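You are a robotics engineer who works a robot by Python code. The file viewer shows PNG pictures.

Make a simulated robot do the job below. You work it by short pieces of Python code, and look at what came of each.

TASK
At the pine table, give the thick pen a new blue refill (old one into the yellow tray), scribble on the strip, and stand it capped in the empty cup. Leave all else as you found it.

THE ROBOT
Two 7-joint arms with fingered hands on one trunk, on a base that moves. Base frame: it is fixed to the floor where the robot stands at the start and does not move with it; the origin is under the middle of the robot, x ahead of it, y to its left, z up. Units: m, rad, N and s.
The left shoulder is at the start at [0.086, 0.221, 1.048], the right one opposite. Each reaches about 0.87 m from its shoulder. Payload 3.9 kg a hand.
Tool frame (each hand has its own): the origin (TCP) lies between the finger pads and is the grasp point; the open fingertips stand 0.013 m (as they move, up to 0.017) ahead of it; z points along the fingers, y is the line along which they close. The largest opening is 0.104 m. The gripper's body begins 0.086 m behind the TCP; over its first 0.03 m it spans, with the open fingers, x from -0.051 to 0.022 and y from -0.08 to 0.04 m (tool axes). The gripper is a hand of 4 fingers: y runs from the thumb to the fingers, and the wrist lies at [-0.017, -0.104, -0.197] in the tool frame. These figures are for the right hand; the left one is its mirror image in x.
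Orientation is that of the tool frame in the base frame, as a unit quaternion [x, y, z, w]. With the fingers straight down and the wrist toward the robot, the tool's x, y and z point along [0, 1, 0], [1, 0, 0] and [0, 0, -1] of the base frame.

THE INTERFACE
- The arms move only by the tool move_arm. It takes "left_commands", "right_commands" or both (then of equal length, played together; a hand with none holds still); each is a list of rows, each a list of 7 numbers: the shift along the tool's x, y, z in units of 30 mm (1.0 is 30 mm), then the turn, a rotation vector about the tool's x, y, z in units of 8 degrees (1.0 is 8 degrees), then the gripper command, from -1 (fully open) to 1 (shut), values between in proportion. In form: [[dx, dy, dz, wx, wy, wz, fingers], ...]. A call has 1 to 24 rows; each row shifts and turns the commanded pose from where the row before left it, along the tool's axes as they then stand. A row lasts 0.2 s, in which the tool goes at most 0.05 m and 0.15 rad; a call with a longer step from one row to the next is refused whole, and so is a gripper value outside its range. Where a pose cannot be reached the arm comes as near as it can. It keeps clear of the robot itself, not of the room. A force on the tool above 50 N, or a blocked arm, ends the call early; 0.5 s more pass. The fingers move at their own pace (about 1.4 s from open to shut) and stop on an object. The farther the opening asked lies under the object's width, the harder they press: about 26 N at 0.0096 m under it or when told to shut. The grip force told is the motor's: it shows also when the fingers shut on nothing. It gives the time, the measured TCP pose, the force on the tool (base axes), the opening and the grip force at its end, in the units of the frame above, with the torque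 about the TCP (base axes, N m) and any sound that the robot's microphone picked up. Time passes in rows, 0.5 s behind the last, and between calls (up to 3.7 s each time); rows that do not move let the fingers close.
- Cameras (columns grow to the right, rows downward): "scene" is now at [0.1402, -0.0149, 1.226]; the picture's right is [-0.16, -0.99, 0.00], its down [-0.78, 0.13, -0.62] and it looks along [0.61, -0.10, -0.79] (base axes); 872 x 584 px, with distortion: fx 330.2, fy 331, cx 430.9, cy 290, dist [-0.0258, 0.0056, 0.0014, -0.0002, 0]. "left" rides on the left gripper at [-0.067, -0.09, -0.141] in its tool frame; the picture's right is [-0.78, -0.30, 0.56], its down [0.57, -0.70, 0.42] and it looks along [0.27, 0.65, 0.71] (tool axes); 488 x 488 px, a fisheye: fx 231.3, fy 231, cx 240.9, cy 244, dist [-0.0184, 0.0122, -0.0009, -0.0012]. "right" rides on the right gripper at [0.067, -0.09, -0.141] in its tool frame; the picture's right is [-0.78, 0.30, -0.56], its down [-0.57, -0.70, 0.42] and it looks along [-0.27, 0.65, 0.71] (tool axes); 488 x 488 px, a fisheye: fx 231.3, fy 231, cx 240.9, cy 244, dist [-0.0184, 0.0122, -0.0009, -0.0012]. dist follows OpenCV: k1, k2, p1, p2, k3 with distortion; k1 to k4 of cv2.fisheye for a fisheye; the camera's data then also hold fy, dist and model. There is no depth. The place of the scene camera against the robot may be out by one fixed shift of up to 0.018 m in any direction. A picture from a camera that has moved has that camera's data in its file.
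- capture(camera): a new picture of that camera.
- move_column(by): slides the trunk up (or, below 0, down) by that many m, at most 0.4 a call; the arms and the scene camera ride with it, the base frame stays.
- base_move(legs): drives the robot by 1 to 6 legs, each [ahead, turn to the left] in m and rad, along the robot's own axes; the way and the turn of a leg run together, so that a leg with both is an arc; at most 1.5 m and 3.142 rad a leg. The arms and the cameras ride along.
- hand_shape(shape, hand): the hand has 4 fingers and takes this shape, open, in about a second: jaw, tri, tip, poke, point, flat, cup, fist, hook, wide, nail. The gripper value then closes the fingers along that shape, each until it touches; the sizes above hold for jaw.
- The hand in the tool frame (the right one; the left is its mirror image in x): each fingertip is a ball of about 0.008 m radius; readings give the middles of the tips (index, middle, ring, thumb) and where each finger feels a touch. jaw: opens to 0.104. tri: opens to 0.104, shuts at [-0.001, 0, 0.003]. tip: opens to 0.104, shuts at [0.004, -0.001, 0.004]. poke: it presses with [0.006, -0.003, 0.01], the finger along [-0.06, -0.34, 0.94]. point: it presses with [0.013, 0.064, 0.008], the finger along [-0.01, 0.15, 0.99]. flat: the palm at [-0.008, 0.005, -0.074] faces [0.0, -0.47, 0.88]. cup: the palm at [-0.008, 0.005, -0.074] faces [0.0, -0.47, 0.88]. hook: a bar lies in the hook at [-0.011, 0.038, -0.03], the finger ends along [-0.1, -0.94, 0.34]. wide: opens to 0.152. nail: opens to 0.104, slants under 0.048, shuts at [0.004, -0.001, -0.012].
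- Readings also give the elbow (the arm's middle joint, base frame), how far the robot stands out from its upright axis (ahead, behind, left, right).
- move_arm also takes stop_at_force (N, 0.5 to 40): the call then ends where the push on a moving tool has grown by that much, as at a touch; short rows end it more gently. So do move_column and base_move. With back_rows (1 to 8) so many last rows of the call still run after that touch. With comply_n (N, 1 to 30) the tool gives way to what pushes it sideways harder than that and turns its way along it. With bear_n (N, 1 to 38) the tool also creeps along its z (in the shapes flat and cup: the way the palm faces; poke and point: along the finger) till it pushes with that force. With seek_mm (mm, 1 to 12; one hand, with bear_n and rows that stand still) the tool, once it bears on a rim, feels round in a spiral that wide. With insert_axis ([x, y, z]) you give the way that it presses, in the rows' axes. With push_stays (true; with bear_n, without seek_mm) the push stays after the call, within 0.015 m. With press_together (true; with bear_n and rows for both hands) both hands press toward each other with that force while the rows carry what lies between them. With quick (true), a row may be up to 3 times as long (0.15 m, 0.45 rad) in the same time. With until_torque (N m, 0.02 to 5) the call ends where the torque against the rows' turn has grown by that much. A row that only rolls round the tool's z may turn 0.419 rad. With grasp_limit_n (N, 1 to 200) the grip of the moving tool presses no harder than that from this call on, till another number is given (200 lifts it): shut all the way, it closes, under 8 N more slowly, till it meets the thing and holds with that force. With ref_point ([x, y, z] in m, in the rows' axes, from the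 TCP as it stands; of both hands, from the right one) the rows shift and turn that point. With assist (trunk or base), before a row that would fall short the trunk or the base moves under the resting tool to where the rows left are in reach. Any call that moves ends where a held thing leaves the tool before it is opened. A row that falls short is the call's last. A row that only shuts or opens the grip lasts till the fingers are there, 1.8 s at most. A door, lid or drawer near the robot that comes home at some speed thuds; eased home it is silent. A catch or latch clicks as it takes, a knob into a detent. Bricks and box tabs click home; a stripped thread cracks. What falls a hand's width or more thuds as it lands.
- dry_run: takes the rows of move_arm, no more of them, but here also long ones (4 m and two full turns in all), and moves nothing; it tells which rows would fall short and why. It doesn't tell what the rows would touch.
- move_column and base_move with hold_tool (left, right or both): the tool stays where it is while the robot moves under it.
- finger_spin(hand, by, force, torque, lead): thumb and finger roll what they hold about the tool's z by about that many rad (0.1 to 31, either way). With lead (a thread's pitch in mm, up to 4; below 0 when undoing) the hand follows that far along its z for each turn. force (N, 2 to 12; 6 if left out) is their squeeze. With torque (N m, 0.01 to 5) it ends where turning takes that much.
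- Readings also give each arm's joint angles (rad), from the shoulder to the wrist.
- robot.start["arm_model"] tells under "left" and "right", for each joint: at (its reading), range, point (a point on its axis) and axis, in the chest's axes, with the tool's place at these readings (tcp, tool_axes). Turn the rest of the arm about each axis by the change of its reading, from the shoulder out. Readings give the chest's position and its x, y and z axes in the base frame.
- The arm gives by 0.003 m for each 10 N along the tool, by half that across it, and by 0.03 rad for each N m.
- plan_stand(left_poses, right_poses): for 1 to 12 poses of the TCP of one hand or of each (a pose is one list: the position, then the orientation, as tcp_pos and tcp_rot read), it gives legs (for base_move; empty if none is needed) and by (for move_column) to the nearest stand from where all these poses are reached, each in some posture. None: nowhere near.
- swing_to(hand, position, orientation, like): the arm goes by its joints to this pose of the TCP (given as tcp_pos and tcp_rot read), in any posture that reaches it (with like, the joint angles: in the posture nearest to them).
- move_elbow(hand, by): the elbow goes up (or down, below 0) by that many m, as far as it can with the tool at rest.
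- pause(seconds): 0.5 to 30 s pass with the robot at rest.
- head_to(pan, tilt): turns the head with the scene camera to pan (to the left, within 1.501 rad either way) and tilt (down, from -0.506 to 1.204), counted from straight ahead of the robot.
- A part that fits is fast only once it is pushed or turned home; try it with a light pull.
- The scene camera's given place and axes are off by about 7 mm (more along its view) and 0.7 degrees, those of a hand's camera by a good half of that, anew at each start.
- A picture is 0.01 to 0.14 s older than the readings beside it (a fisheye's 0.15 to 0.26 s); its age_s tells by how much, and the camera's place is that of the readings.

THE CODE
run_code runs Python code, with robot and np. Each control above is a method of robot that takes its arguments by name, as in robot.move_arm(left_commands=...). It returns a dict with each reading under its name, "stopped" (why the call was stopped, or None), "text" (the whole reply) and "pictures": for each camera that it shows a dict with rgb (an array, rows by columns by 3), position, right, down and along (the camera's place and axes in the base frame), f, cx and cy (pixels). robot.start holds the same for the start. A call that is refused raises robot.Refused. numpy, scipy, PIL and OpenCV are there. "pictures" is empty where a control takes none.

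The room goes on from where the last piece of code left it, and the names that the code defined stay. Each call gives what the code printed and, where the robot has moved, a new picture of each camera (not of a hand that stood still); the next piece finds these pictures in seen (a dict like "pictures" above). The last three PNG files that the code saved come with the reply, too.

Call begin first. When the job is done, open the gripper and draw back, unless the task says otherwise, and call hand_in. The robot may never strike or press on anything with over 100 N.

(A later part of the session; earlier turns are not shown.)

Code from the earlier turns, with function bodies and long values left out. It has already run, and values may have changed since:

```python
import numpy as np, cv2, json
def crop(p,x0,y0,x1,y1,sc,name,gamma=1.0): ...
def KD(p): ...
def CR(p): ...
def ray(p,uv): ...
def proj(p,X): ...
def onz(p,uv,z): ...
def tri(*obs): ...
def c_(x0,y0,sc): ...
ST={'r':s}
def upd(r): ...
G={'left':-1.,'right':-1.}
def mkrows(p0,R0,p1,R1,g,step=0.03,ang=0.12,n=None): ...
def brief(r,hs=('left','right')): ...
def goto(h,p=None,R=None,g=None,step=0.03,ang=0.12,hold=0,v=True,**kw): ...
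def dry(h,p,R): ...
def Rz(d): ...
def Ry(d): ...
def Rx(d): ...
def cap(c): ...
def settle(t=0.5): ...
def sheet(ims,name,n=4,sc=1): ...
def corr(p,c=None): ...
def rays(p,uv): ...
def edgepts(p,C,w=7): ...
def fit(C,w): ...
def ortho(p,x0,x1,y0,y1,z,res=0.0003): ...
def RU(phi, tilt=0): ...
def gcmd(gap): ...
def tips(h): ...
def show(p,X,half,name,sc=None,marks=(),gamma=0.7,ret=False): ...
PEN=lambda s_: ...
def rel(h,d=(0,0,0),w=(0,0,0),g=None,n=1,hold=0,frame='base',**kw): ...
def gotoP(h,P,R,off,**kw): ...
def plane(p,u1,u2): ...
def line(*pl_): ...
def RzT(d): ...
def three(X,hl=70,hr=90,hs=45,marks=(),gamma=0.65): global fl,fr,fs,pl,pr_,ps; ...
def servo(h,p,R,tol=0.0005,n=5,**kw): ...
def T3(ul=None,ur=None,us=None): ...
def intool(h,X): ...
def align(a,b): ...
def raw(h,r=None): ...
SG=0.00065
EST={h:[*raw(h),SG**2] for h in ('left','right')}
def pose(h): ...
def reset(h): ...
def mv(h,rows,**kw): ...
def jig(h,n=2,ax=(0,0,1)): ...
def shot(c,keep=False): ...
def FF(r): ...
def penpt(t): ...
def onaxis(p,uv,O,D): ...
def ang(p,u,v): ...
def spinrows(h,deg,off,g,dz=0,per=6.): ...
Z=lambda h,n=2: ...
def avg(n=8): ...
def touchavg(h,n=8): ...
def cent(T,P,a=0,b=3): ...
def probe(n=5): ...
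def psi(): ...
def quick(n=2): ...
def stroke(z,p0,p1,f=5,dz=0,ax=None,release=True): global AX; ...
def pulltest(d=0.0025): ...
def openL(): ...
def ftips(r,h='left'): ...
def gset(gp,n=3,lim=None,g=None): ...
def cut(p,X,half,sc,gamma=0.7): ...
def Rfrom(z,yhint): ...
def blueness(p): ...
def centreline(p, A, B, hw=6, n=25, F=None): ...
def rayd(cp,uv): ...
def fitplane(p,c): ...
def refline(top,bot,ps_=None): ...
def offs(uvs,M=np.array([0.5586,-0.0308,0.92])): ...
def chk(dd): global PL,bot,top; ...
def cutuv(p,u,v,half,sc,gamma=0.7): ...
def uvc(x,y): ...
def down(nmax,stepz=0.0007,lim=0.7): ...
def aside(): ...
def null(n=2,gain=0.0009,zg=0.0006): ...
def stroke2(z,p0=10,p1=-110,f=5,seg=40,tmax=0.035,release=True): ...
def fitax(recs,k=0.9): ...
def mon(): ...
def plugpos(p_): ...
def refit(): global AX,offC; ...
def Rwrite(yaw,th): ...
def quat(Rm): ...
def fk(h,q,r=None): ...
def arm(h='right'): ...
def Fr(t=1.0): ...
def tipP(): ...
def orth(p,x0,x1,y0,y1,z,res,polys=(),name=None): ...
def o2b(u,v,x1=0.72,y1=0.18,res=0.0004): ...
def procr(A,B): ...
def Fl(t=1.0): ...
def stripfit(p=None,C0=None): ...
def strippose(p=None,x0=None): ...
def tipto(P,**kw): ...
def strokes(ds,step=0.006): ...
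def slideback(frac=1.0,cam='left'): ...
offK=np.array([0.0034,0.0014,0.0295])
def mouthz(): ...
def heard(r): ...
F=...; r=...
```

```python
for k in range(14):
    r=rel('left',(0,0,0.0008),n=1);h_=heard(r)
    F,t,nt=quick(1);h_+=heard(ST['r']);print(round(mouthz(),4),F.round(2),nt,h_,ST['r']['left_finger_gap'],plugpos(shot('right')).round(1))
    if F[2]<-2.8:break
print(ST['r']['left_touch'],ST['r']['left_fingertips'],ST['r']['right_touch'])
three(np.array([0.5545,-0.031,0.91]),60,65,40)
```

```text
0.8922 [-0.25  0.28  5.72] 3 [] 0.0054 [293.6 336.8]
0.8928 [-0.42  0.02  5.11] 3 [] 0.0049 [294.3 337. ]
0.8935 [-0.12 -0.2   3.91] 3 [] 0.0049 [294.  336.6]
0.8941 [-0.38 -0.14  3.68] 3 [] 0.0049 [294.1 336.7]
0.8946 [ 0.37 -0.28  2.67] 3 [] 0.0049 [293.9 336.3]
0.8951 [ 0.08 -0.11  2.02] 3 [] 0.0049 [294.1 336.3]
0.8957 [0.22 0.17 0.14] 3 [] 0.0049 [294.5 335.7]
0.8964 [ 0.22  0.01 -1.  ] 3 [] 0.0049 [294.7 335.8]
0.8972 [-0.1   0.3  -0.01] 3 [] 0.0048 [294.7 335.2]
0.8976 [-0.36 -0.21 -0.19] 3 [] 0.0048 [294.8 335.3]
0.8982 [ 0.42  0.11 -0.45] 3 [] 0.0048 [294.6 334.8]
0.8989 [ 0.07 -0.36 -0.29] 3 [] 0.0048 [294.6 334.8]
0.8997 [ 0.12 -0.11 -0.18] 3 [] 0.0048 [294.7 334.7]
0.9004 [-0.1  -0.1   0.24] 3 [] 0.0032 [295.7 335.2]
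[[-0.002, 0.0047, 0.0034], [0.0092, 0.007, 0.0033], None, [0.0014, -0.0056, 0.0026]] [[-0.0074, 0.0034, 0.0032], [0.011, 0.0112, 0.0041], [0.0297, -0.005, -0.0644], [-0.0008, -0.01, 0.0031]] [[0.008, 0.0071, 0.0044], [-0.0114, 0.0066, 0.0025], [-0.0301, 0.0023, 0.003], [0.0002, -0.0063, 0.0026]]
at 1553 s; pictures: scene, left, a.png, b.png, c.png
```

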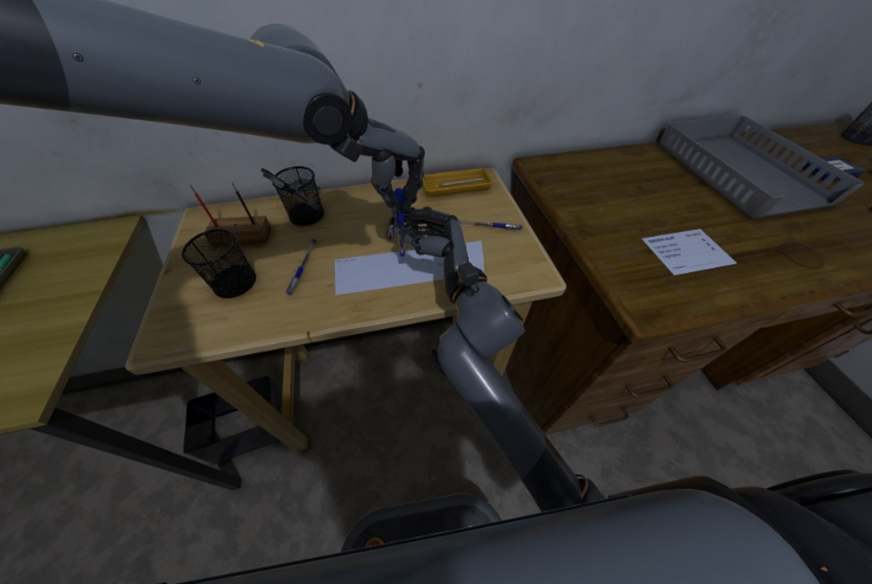

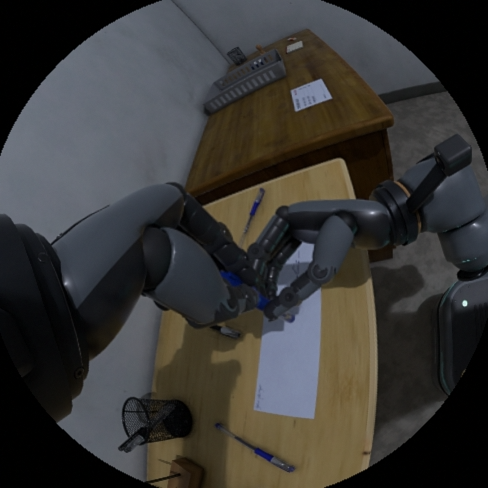

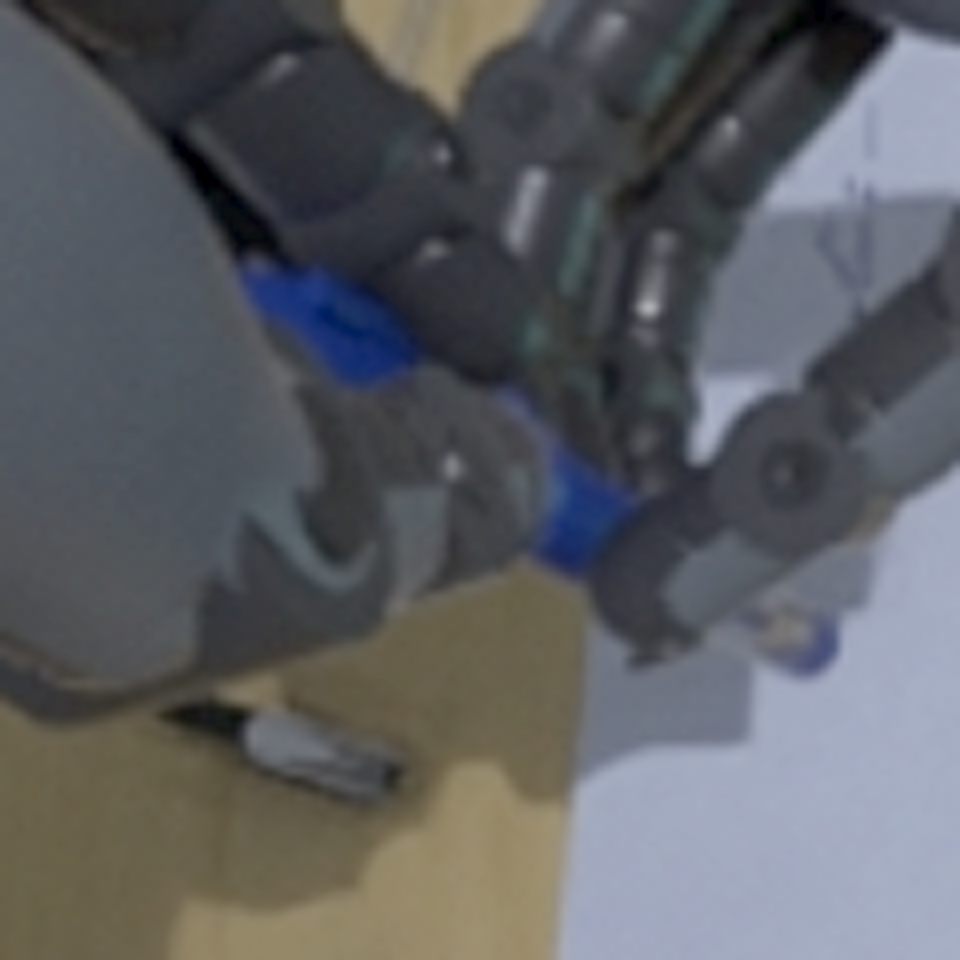

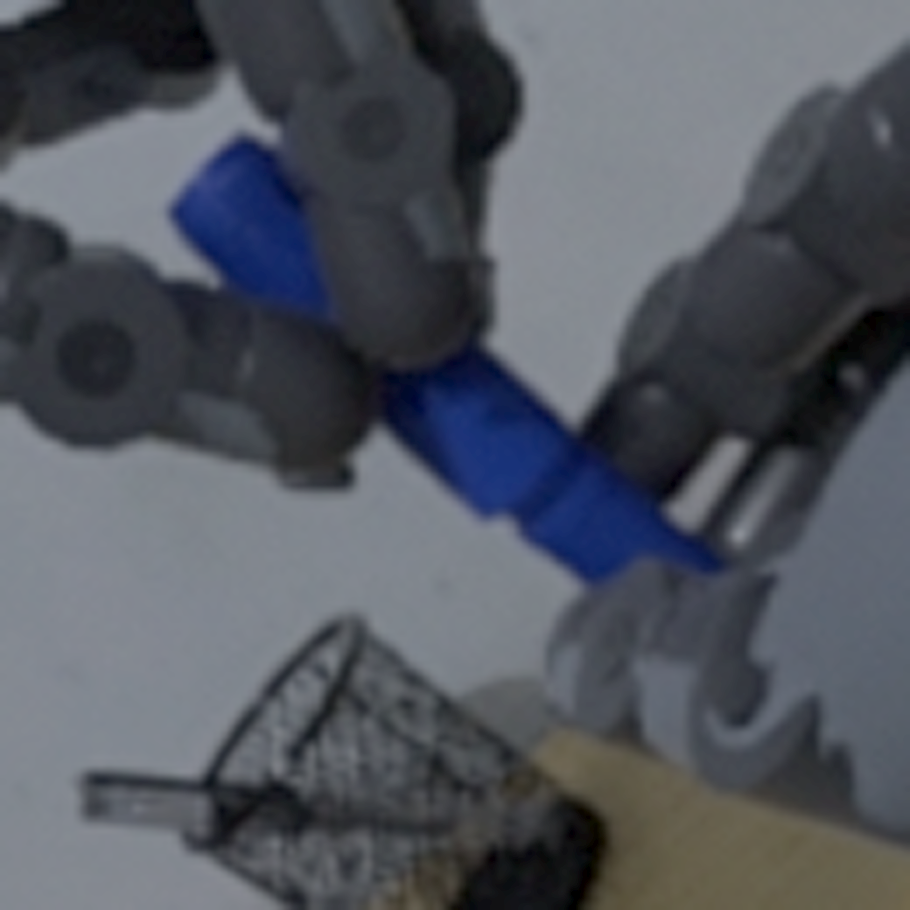

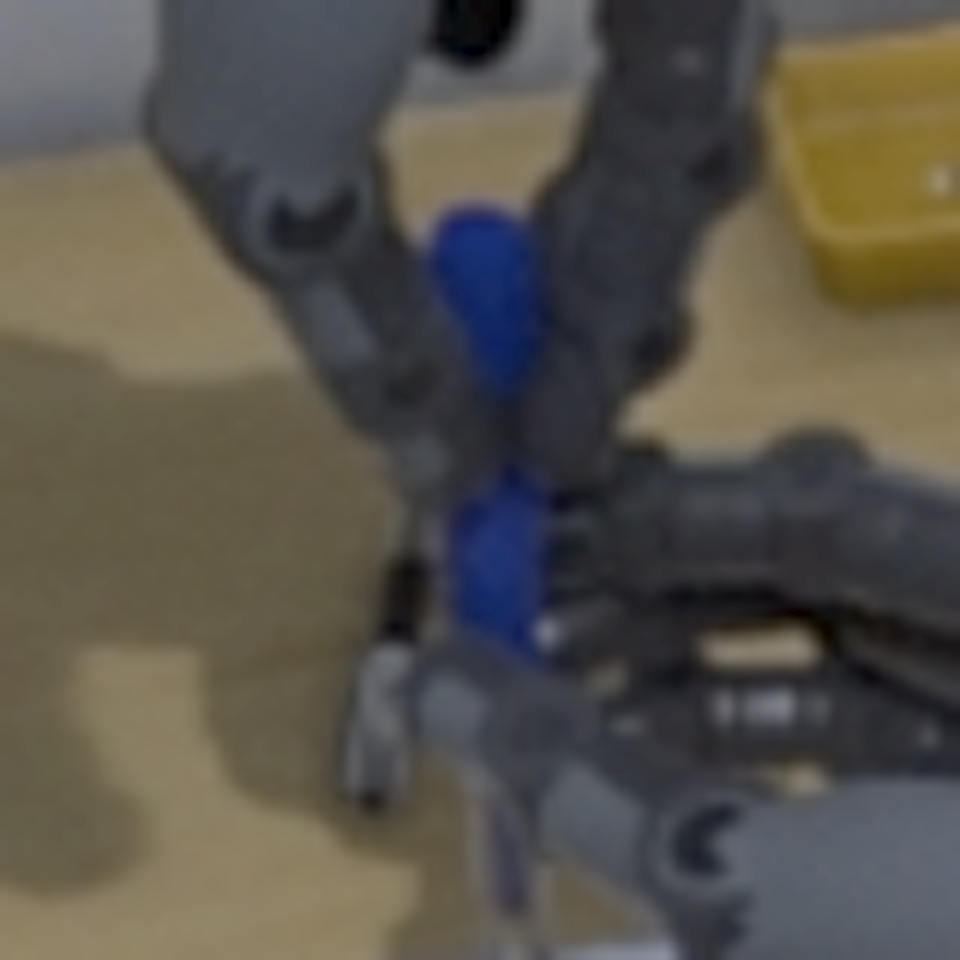

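```python
gset(0,n=2,lim=6,g=1)
rel('left',(0,0,-0.002),n=1);print(quick(1)[0].round(2),mouthz())
gset(0.019,n=4,lim=6)
print(plugpos(shot('right')))
three(np.array([0.5545,-0.031,0.88]),75,110,50)
D=np.array([-0.05,0.0,-0.075])
for h in ('left','right'):
    p_,R_=pose(h);print(dry(h,p_+D,R_))
```

```text
g 1 gap 0.0049 gf 6.7 ['left_mean force: [0.11, 0.12, -0.29]', 'left_fingertips: [[-0.0071, 0.0059, 0.0029], [0.011, 0.0112, 0.0041], [0.0297, -0.005, -0.0644], [0.0003, -0.0111, 0.002]]', 'left_touch: [[-0.0034, 0.0031, 0.0029], [0.009, 0.007, 0.0043], -, [0.0024, -0.0043, 0.0014]]']
[ 0.16  0.04 -0.26] 0.8983319644497727
g 0.635 gap 0.02 gf 0.1 ['left_mean force: [0.16, 0.16, 0.12]', 'left_fingertips: [[-0.0076, 0.0176, 0.0037], [0.0102, 0.0177, 0.0045], [0.0299, -0.0066, -0.0551], [0.0001, -0.0177, 0.0026]]']
[295.7143 335.2388]
every row is in reach
left fingertips at the last pose, as now bent (base frame): [[0.503, -0.053, 0.849], [0.52, -0.045, 0.849], [0.524, -0.013, 0.908], [0.492, -0.019, 0.85]]
every row is in reach
right fingertips at the last pose, as now bent (base frame): [[0.516, -0.036, 0.818], [0.517, -0.038, 0.799], [0.515, -0.041, 0.78], [0.498, -0.025, 0.808]]
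at 1557 s; pictures: scene, left, a.png, b.png, c.png
```

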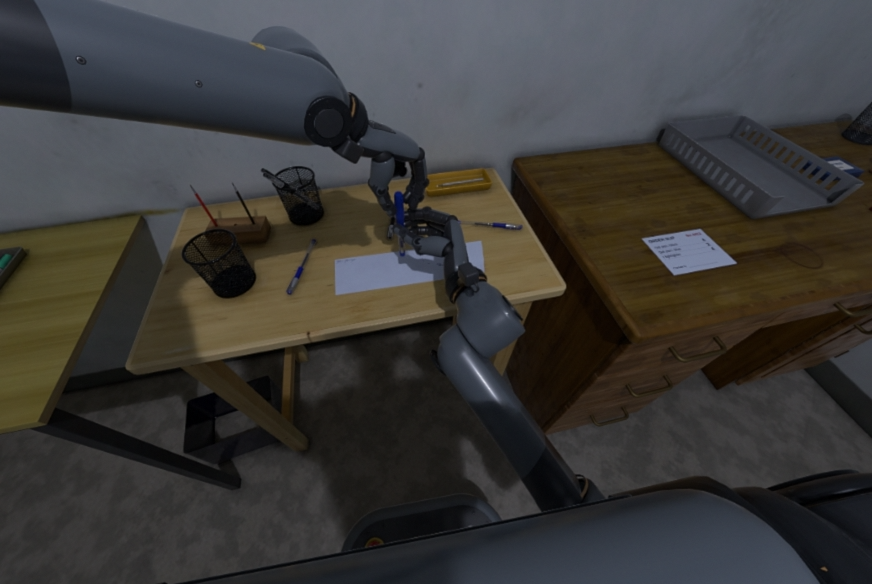

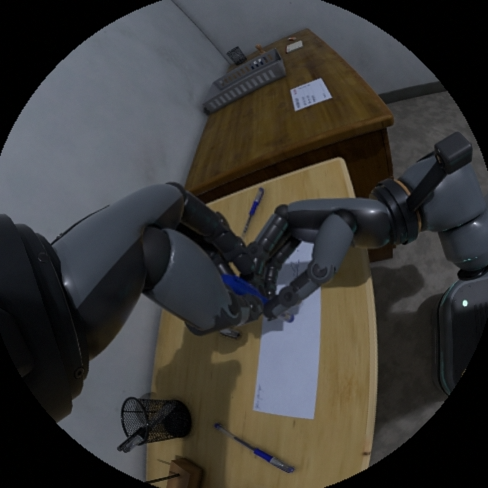

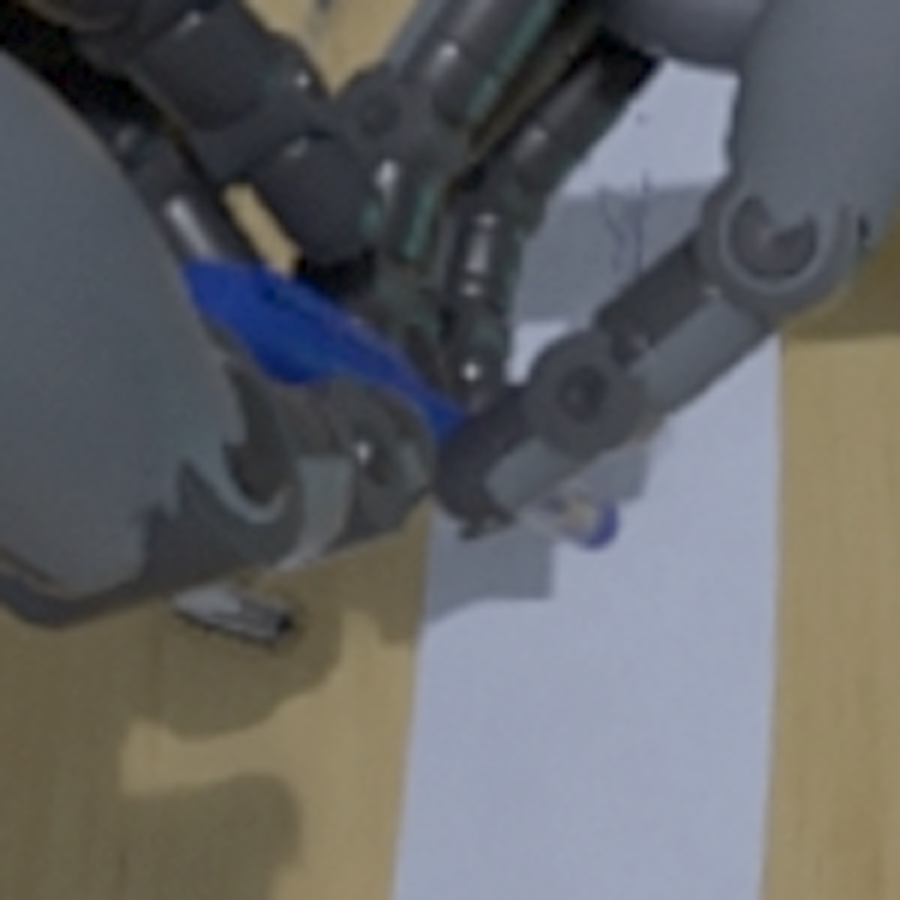

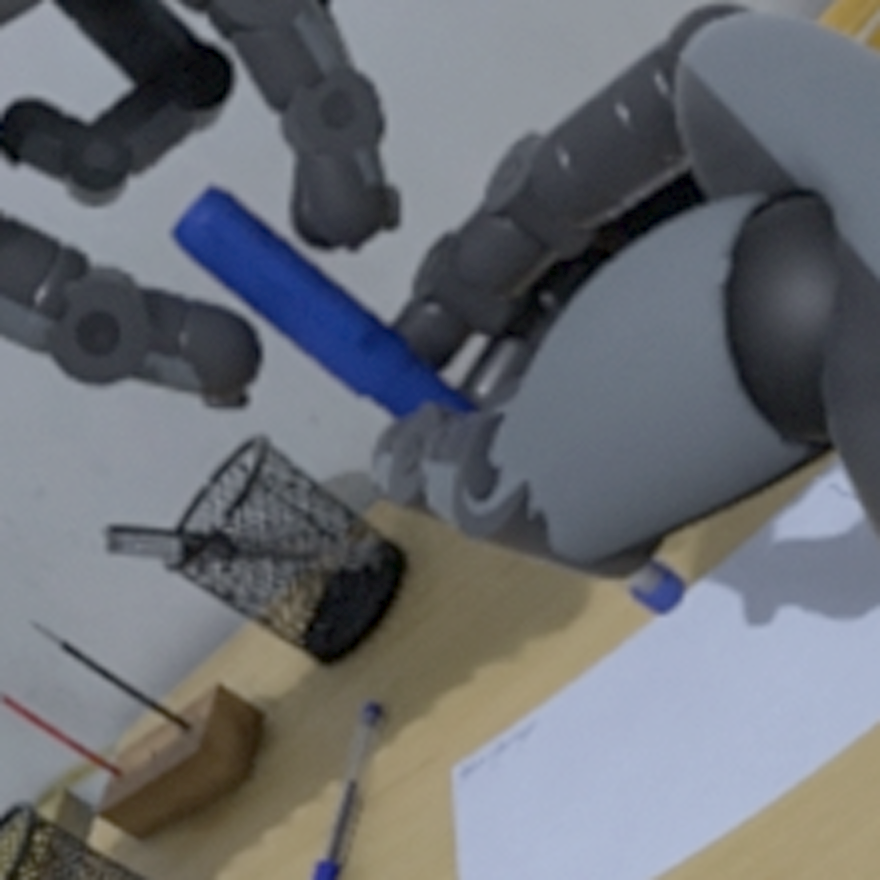

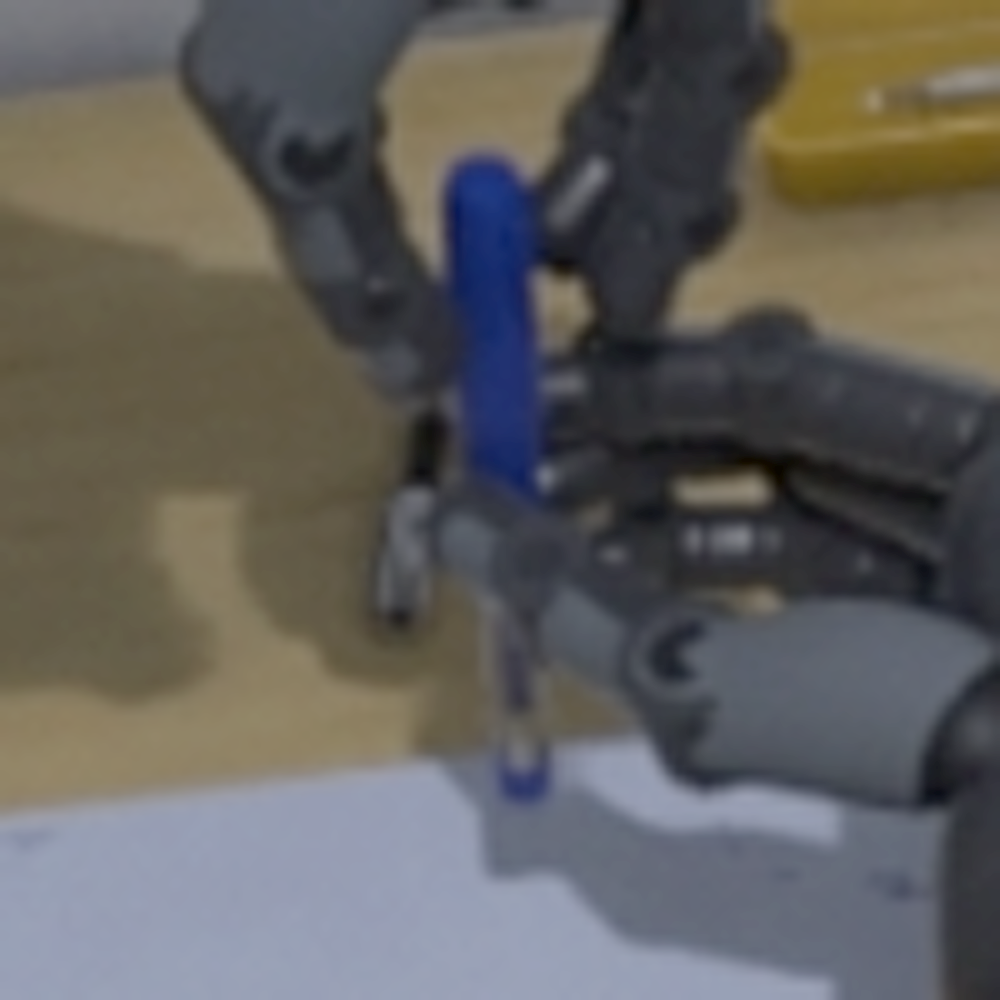

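```python
p_,R_=pose('right')
for nm,u in dict(top=(None,(198,213),(487,185)),plug=((594,525),(657,588),(524,782))).items():
    X,e=T3(*u);print(nm,X.round(4),e,(R_.T@(X-p_)).round(4))
def both(d,n,hold=0,**kw):
    d=np.array(d,float);rows={}
    for h in ('left','right'):
        p_,R_=pose(h);rows[h+'_commands']=[list(R_.T@d/n/0.03)+[0,0,0,G[h]]]*n+[[0,0,0,0,0,0,G[h]]]*hold
    r=upd(robot.move_arm(**rows,**kw))
    for h in ('left','right'):
        p_,R_,v=EST[h];p_=p_+d;pm,Rm=raw(h)
        if r['stopped'] or np.linalg.norm(pm-p_)>0.0035: reset(h);print('reset',h,r['stopped'])
        else:
            v+=0.00012**2+(0.004*np.linalg.norm(d))**2;k=v/(v+SG**2);EST[h]=[p_+k*(pm-p_),R_,v*(1-k)]
    return r
r=both((-0.049,0,0),8);r=both((0,0,-0.055),10,hold=1);brief(r);arm();arm('left')
p_,R_=pose('right')
three(p_+[0,0,-0.02],90,110,60)
```

```text
top [ 0.5556 -0.0339  0.9425] [1.1 1.1] [ 0.0584  0.0059 -0.0008]
plug [ 0.5588 -0.0311  0.8128] [0.4 2.2 1.8] [-0.0707 -0.0062  0.0053]
left p [ 0.5027 -0.0338  0.8726] q [0.966, 0.26, 0.001, 0.002] F [0.5, -0.7, 0.1] T [0.03, 0.02, 0.03] gap 0.02 gf 0.1
right p [ 0.5057 -0.0337  0.8271] q [0.612, 0.363, 0.638, -0.295] F [0.9, 0.4, 0.5] T [0.03, 0.02, -0.01] gap 0.0062 gf 15.4
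  > right_touch: [[0.0083, 0.0073, 0.004], [-0.0114, 0.0058, 0.003], [-0.0301, 0.0026, 0.0029], [-0.0012, -0.0063, 0.0026]]
  > left joints allow a turn about the tool's z of: [3.316, -0.524]
  > right joints allow a turn about the tool's z of: [2.269, -0.349]
  joints [-0.419, 0.019, -0.524, 2.056, -0.642, -0.07, 1.963] elbow [-0.02 -0.21  0.77] wrist [ 0.31 -0.14  0.8 ]
  joints [2.358, 0.838, -2.255, 2.142, 1.78, -0.171, 0.508] elbow [0.28 0.29 1.28] wrist [0.46 0.06 1.07]
at 1561 s; pictures: scene, right, left, a.png, b.png, c.png
```

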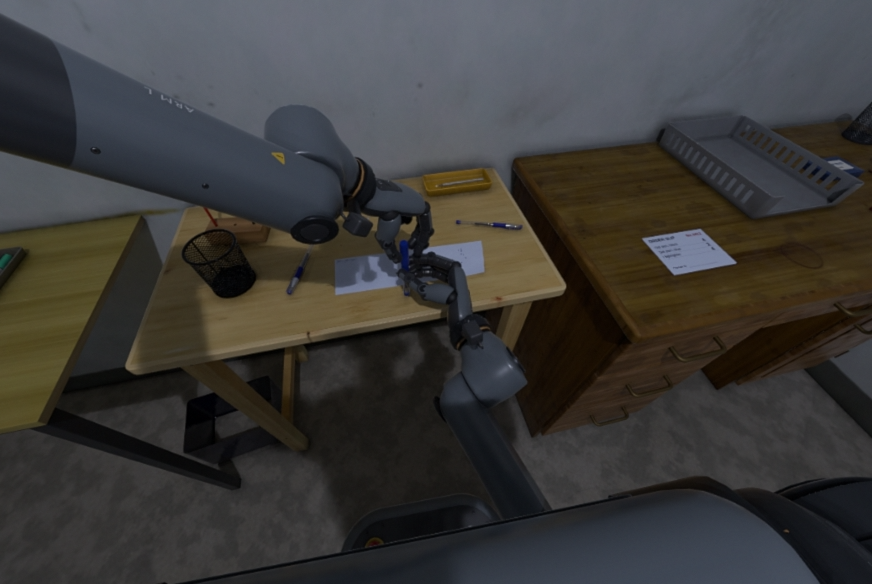

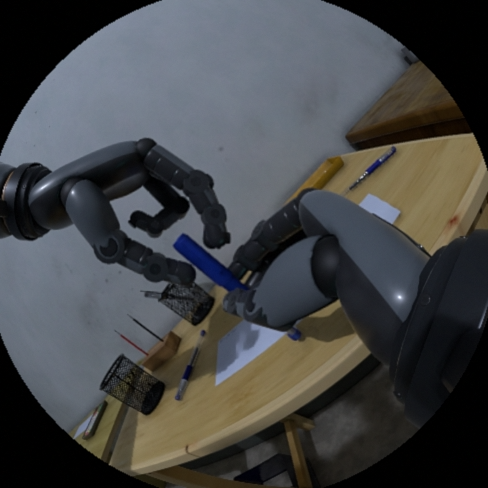

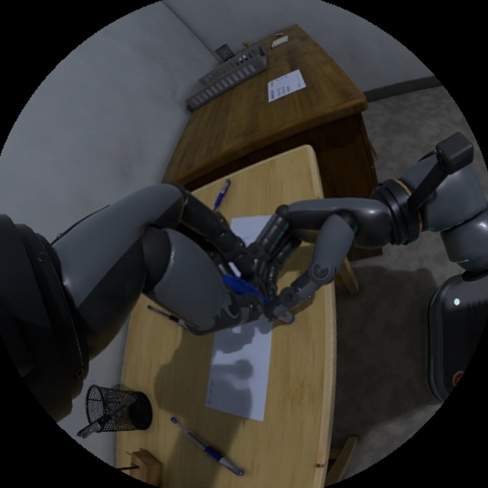

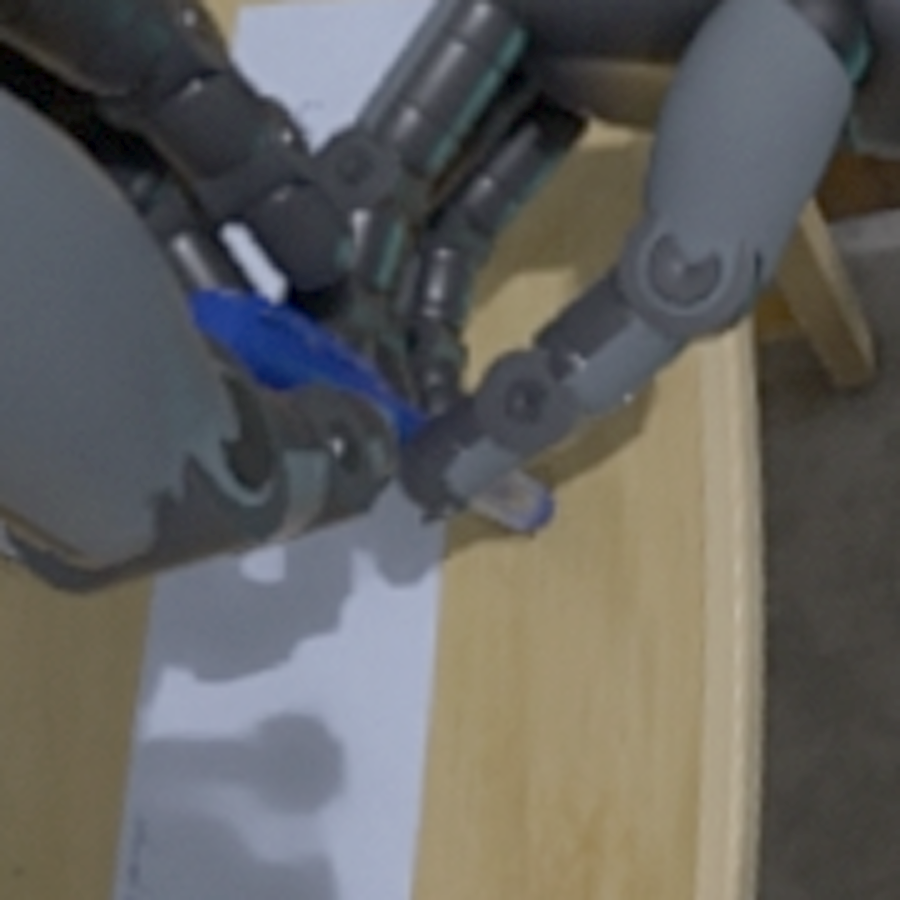

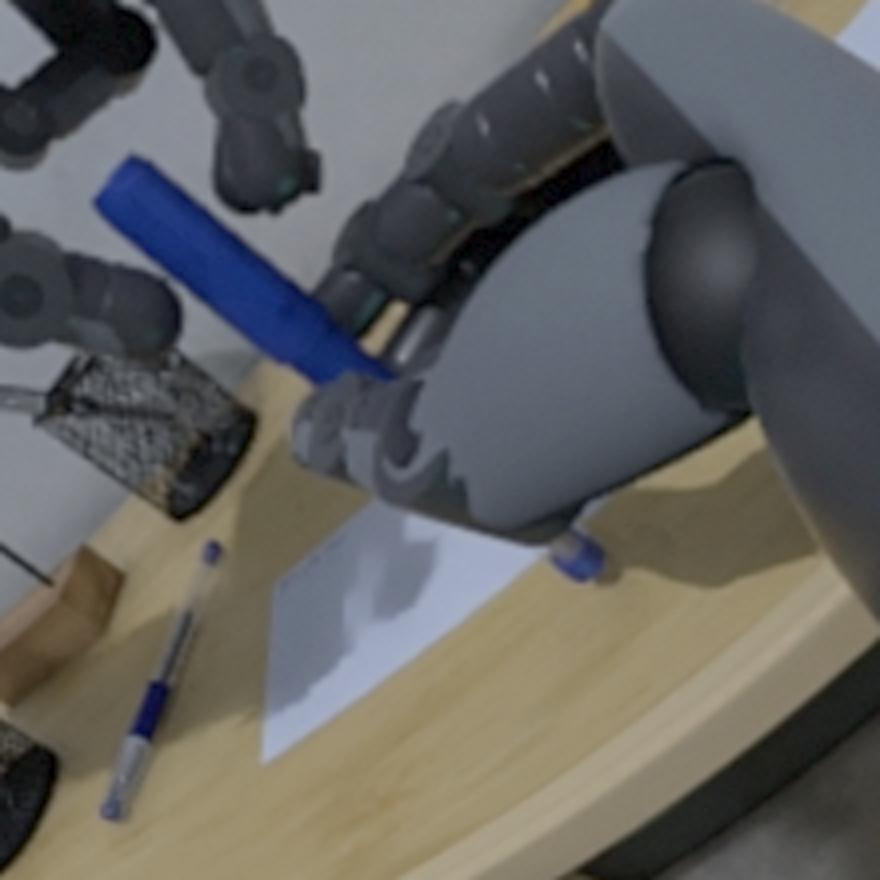

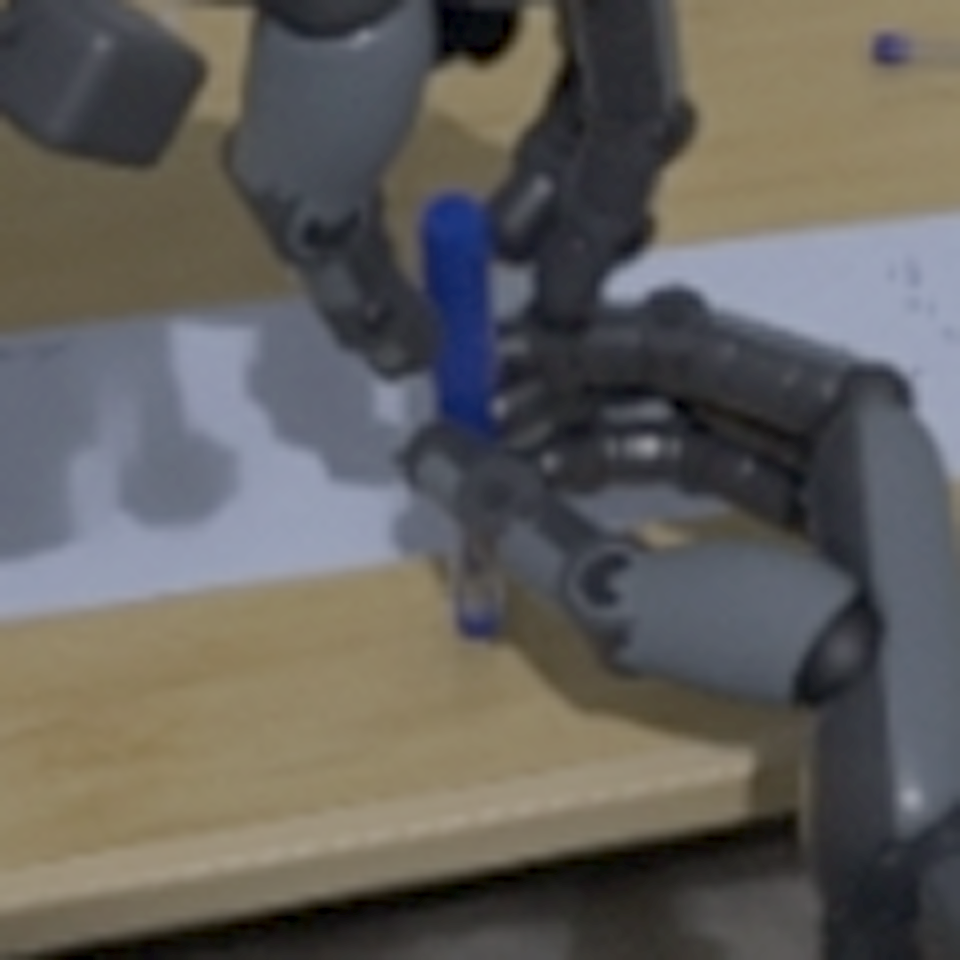

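```python
F0=Fr(1.0);print(F0)
both((0,0,-0.005),3)
for k in range(10):
    both((0,0,-0.0008),1)
    F=Fr(0.5)-F0;print(pose('right')[0].round(4),F.round(2))
    if F[2]>0.9:break
print(plugpos(shot('right')))
gset(0,n=5,lim=5,g=1)
for i in range(2):
    r=settle(1);print(r['left_mean force'],r['right_mean force'])
T,P=touchavg('left',3)
p_,R_=pose('right')
three(p_+[0,0,-0.005],90,110,60)
```

```text
[-0.04 -0.16 -0.13]
[ 0.5065 -0.0337  0.8229] [ 0.38  0.15 -0.17]
[ 0.5066 -0.0336  0.8221] [-0.28  0.56  0.35]
[ 0.5066 -0.0335  0.8215] [-0.05  0.32 -0.43]
[ 0.5066 -0.0335  0.8209] [ 0.01  0.1  -0.33]
[ 0.5065 -0.0334  0.8199] [0.45 0.14 1.83]
[294.5203 335.3081]
g 1 gap 0.0051 gf 3.4 ['left_mean force: [-0.08, -0.02, 0.22]', 'left_fingertips: [[-0.0069, 0.0068, 0.0032], [0.0115, 0.0097, 0.0052], [0.03, -0.0057, -0.0603], [-0.0007, -0.0138, 0.0034]]', 'left_touch: [[-0.004, 0.0023, 0.0025], [0.0092, 0.0044, 0.0046], -, [0.0028, -0.0084, 0.0034]]']
[0.64, -0.37, 0.12] [-0.34, 0.22, 1.99]
[0.16, -0.22, 0.02] [0.08, -0.19, 2.04]
touch [3 3 0 3] [[-3.9, 1.9, 3.2], [8.4, 5.3, 4.1], [0.0, 0.0, 0.0], [3.2, -7.6, 3.1]] 
tips [[-6.9, 6.8, 3.2], [10.9, 10.1, 4.6], [30.3, -6.5, -60.7], [-0.2, -13.3, 2.8]] F [ 0.04 -0.39  0.26] gap 0.0066 5.0
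at 1574 s; pictures: scene, right, left, a.png, b.png, c.png
```

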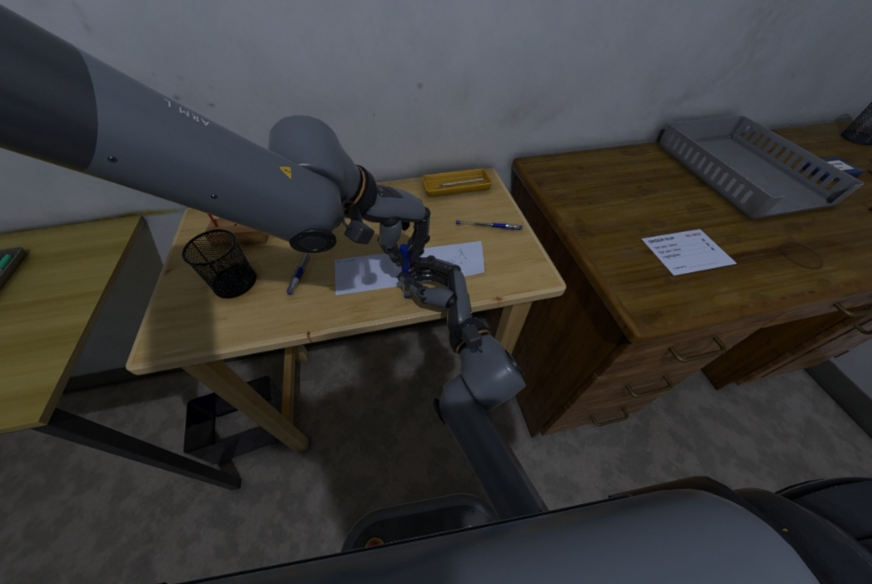

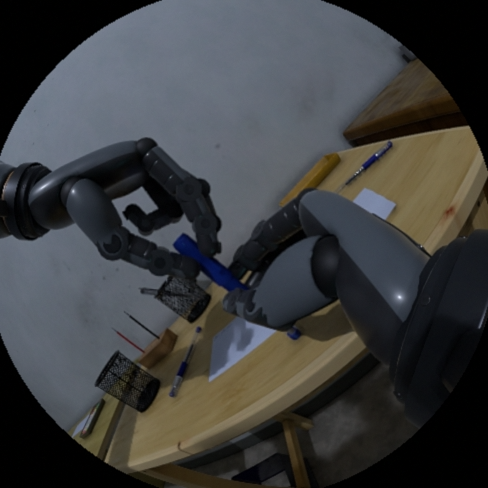

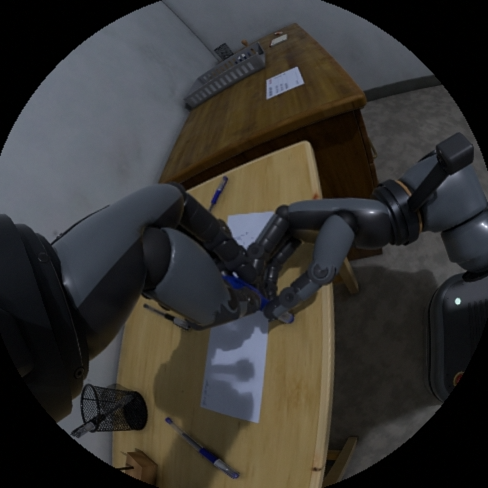

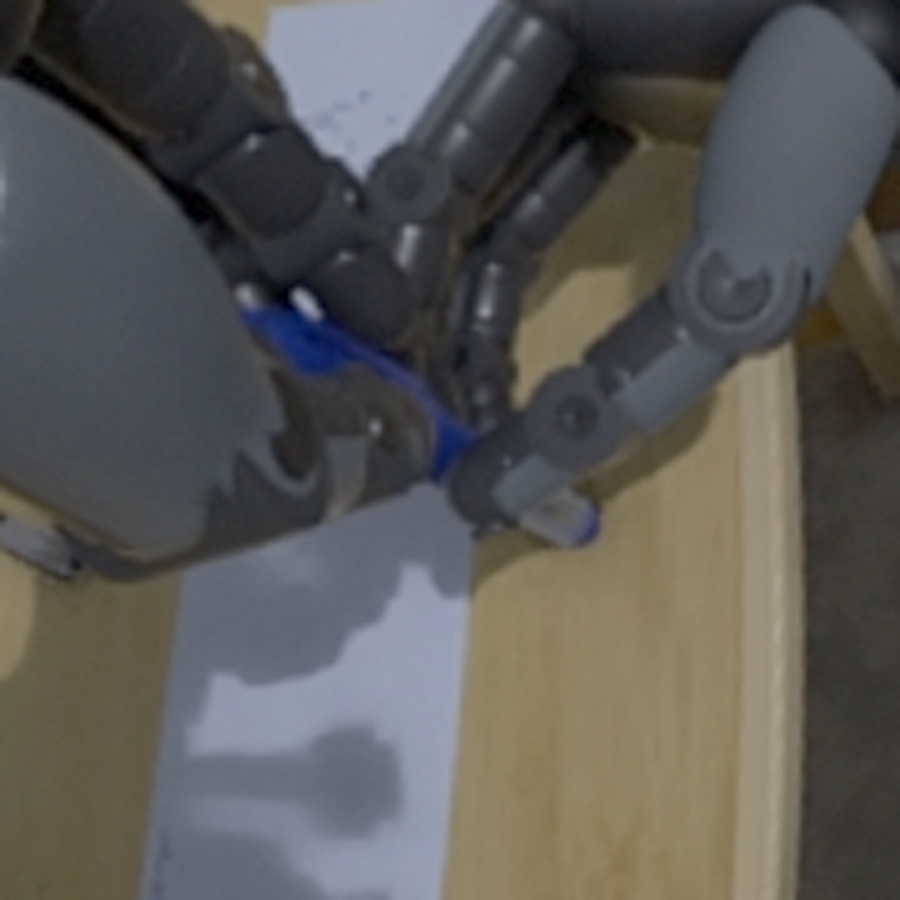

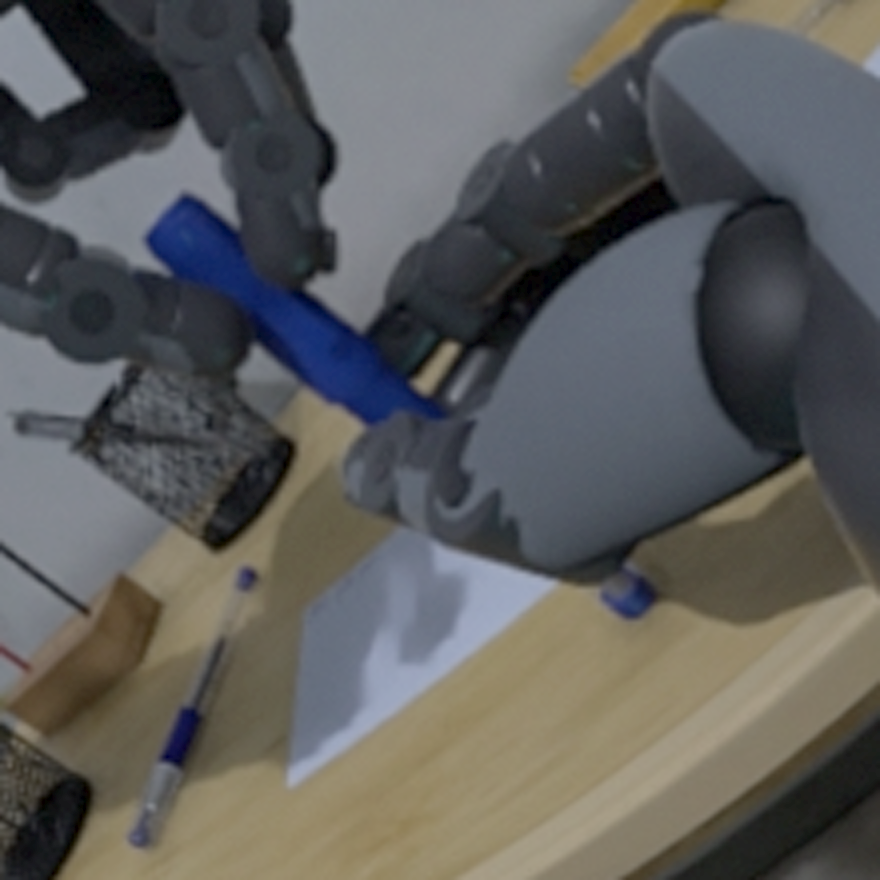

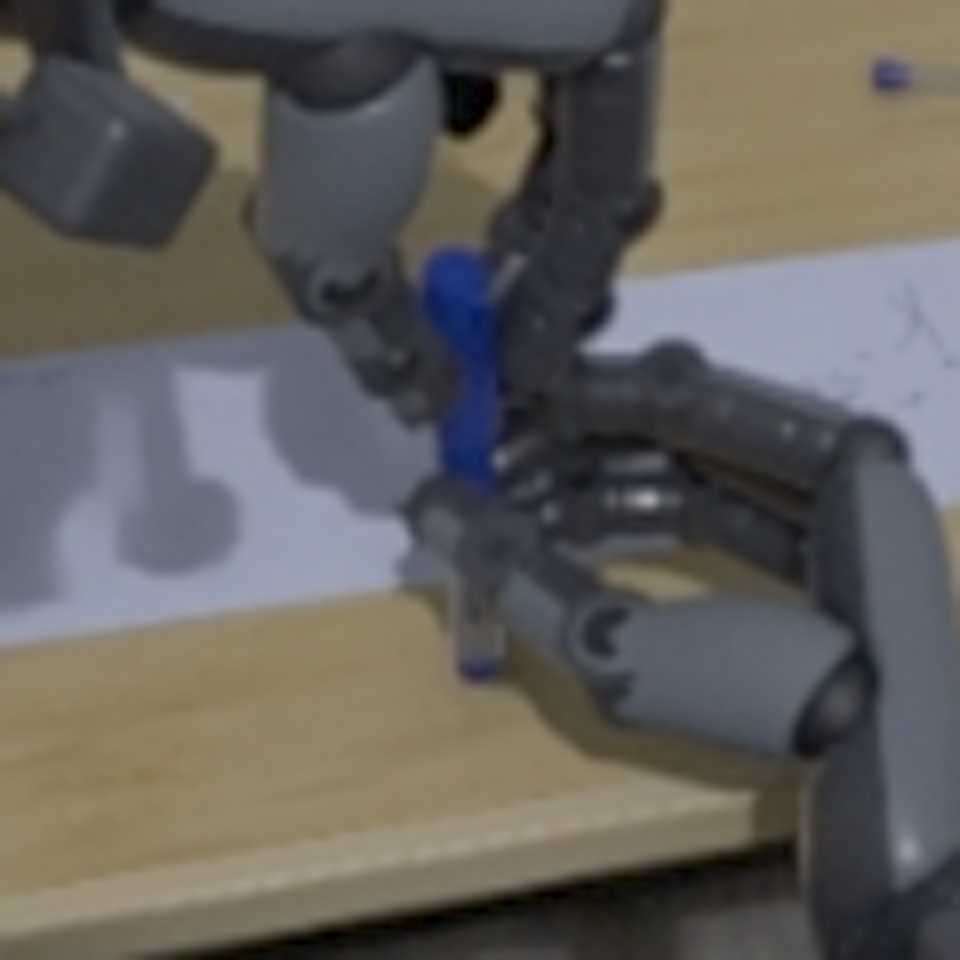

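```python
rel('right',(0,0,0.0004),n=1)
for k in range(6):
    rel('left',(0,0,-0.0006),n=1);r=settle(0.5);print(r['left_mean force'],r['right_mean force'])
    if r['left_mean force'][2]>1.0:break
r=mv('right',[[0,0,0,0,0,0,gcmd(0.014)]]*4);r=settle(0.5);print(r['left_mean force'],r['right_mean force'],r['right_finger_gap'],r.get('right_touch'),r.get('left_touch'))
piv=np.array([0,0.0005,0.002]);p_,R_=pose('right');Pv=p_+R_@piv
gotoP('right',Pv+[0,0,-0.006],R_@Ry(5),piv,step=0.002,ang=0.03,hold=1)
r=settle(0.5);print(r['left_mean force'],r['right_mean force'],r['right_fingertips'])
p_,R_=pose('right')
three(p_+[0,0,-0.005],90,110,60,marks=[p_+R_@np.array(v) for v in ([0,0.0005,0.003],[-0.03,-0.003,0.0005],[0.03,0.004,0.0057])])
```

```text
[-0.07, -0.2, 1.05] [0.27, 0.25, 1.18]
[0.05, -0.12, 0.91] [0.42, 0.02, -0.17] 0.0116 None [[-0.0024, 0.0011, 0.004], [0.0093, 0.0045, 0.0046], None, [0.0033, -0.0078, 0.0035]]
right p [ 0.5051 -0.0327  0.8158] q [0.584, 0.348, 0.664, -0.311] F [1.6, 0.0, 0.7] T [-0.06, 0.04, -0.01] gap 0.0116 gf 0.1
  > left_touch: [[-0.0033, 0.0008, 0.0028], [0.008, 0.0049, 0.0043], -, [0.0031, -0.0074, 0.0034]]
  > right joints allow a turn about the tool's z of: [2.443, 0.0]
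   err mm [-0.2424  0.1092  0.3518] deg 0.06
[-0.15, -0.16, 0.88] [0.09, 0.08, -0.15] [[0.0077, 0.0145, 0.0044], [-0.0104, 0.015, 0.0047], [-0.031, 0.0146, -0.0007], [0.0002, -0.016, 0.0027]]
at 1579 s; pictures: scene, right, a.png, b.png, c.png
```

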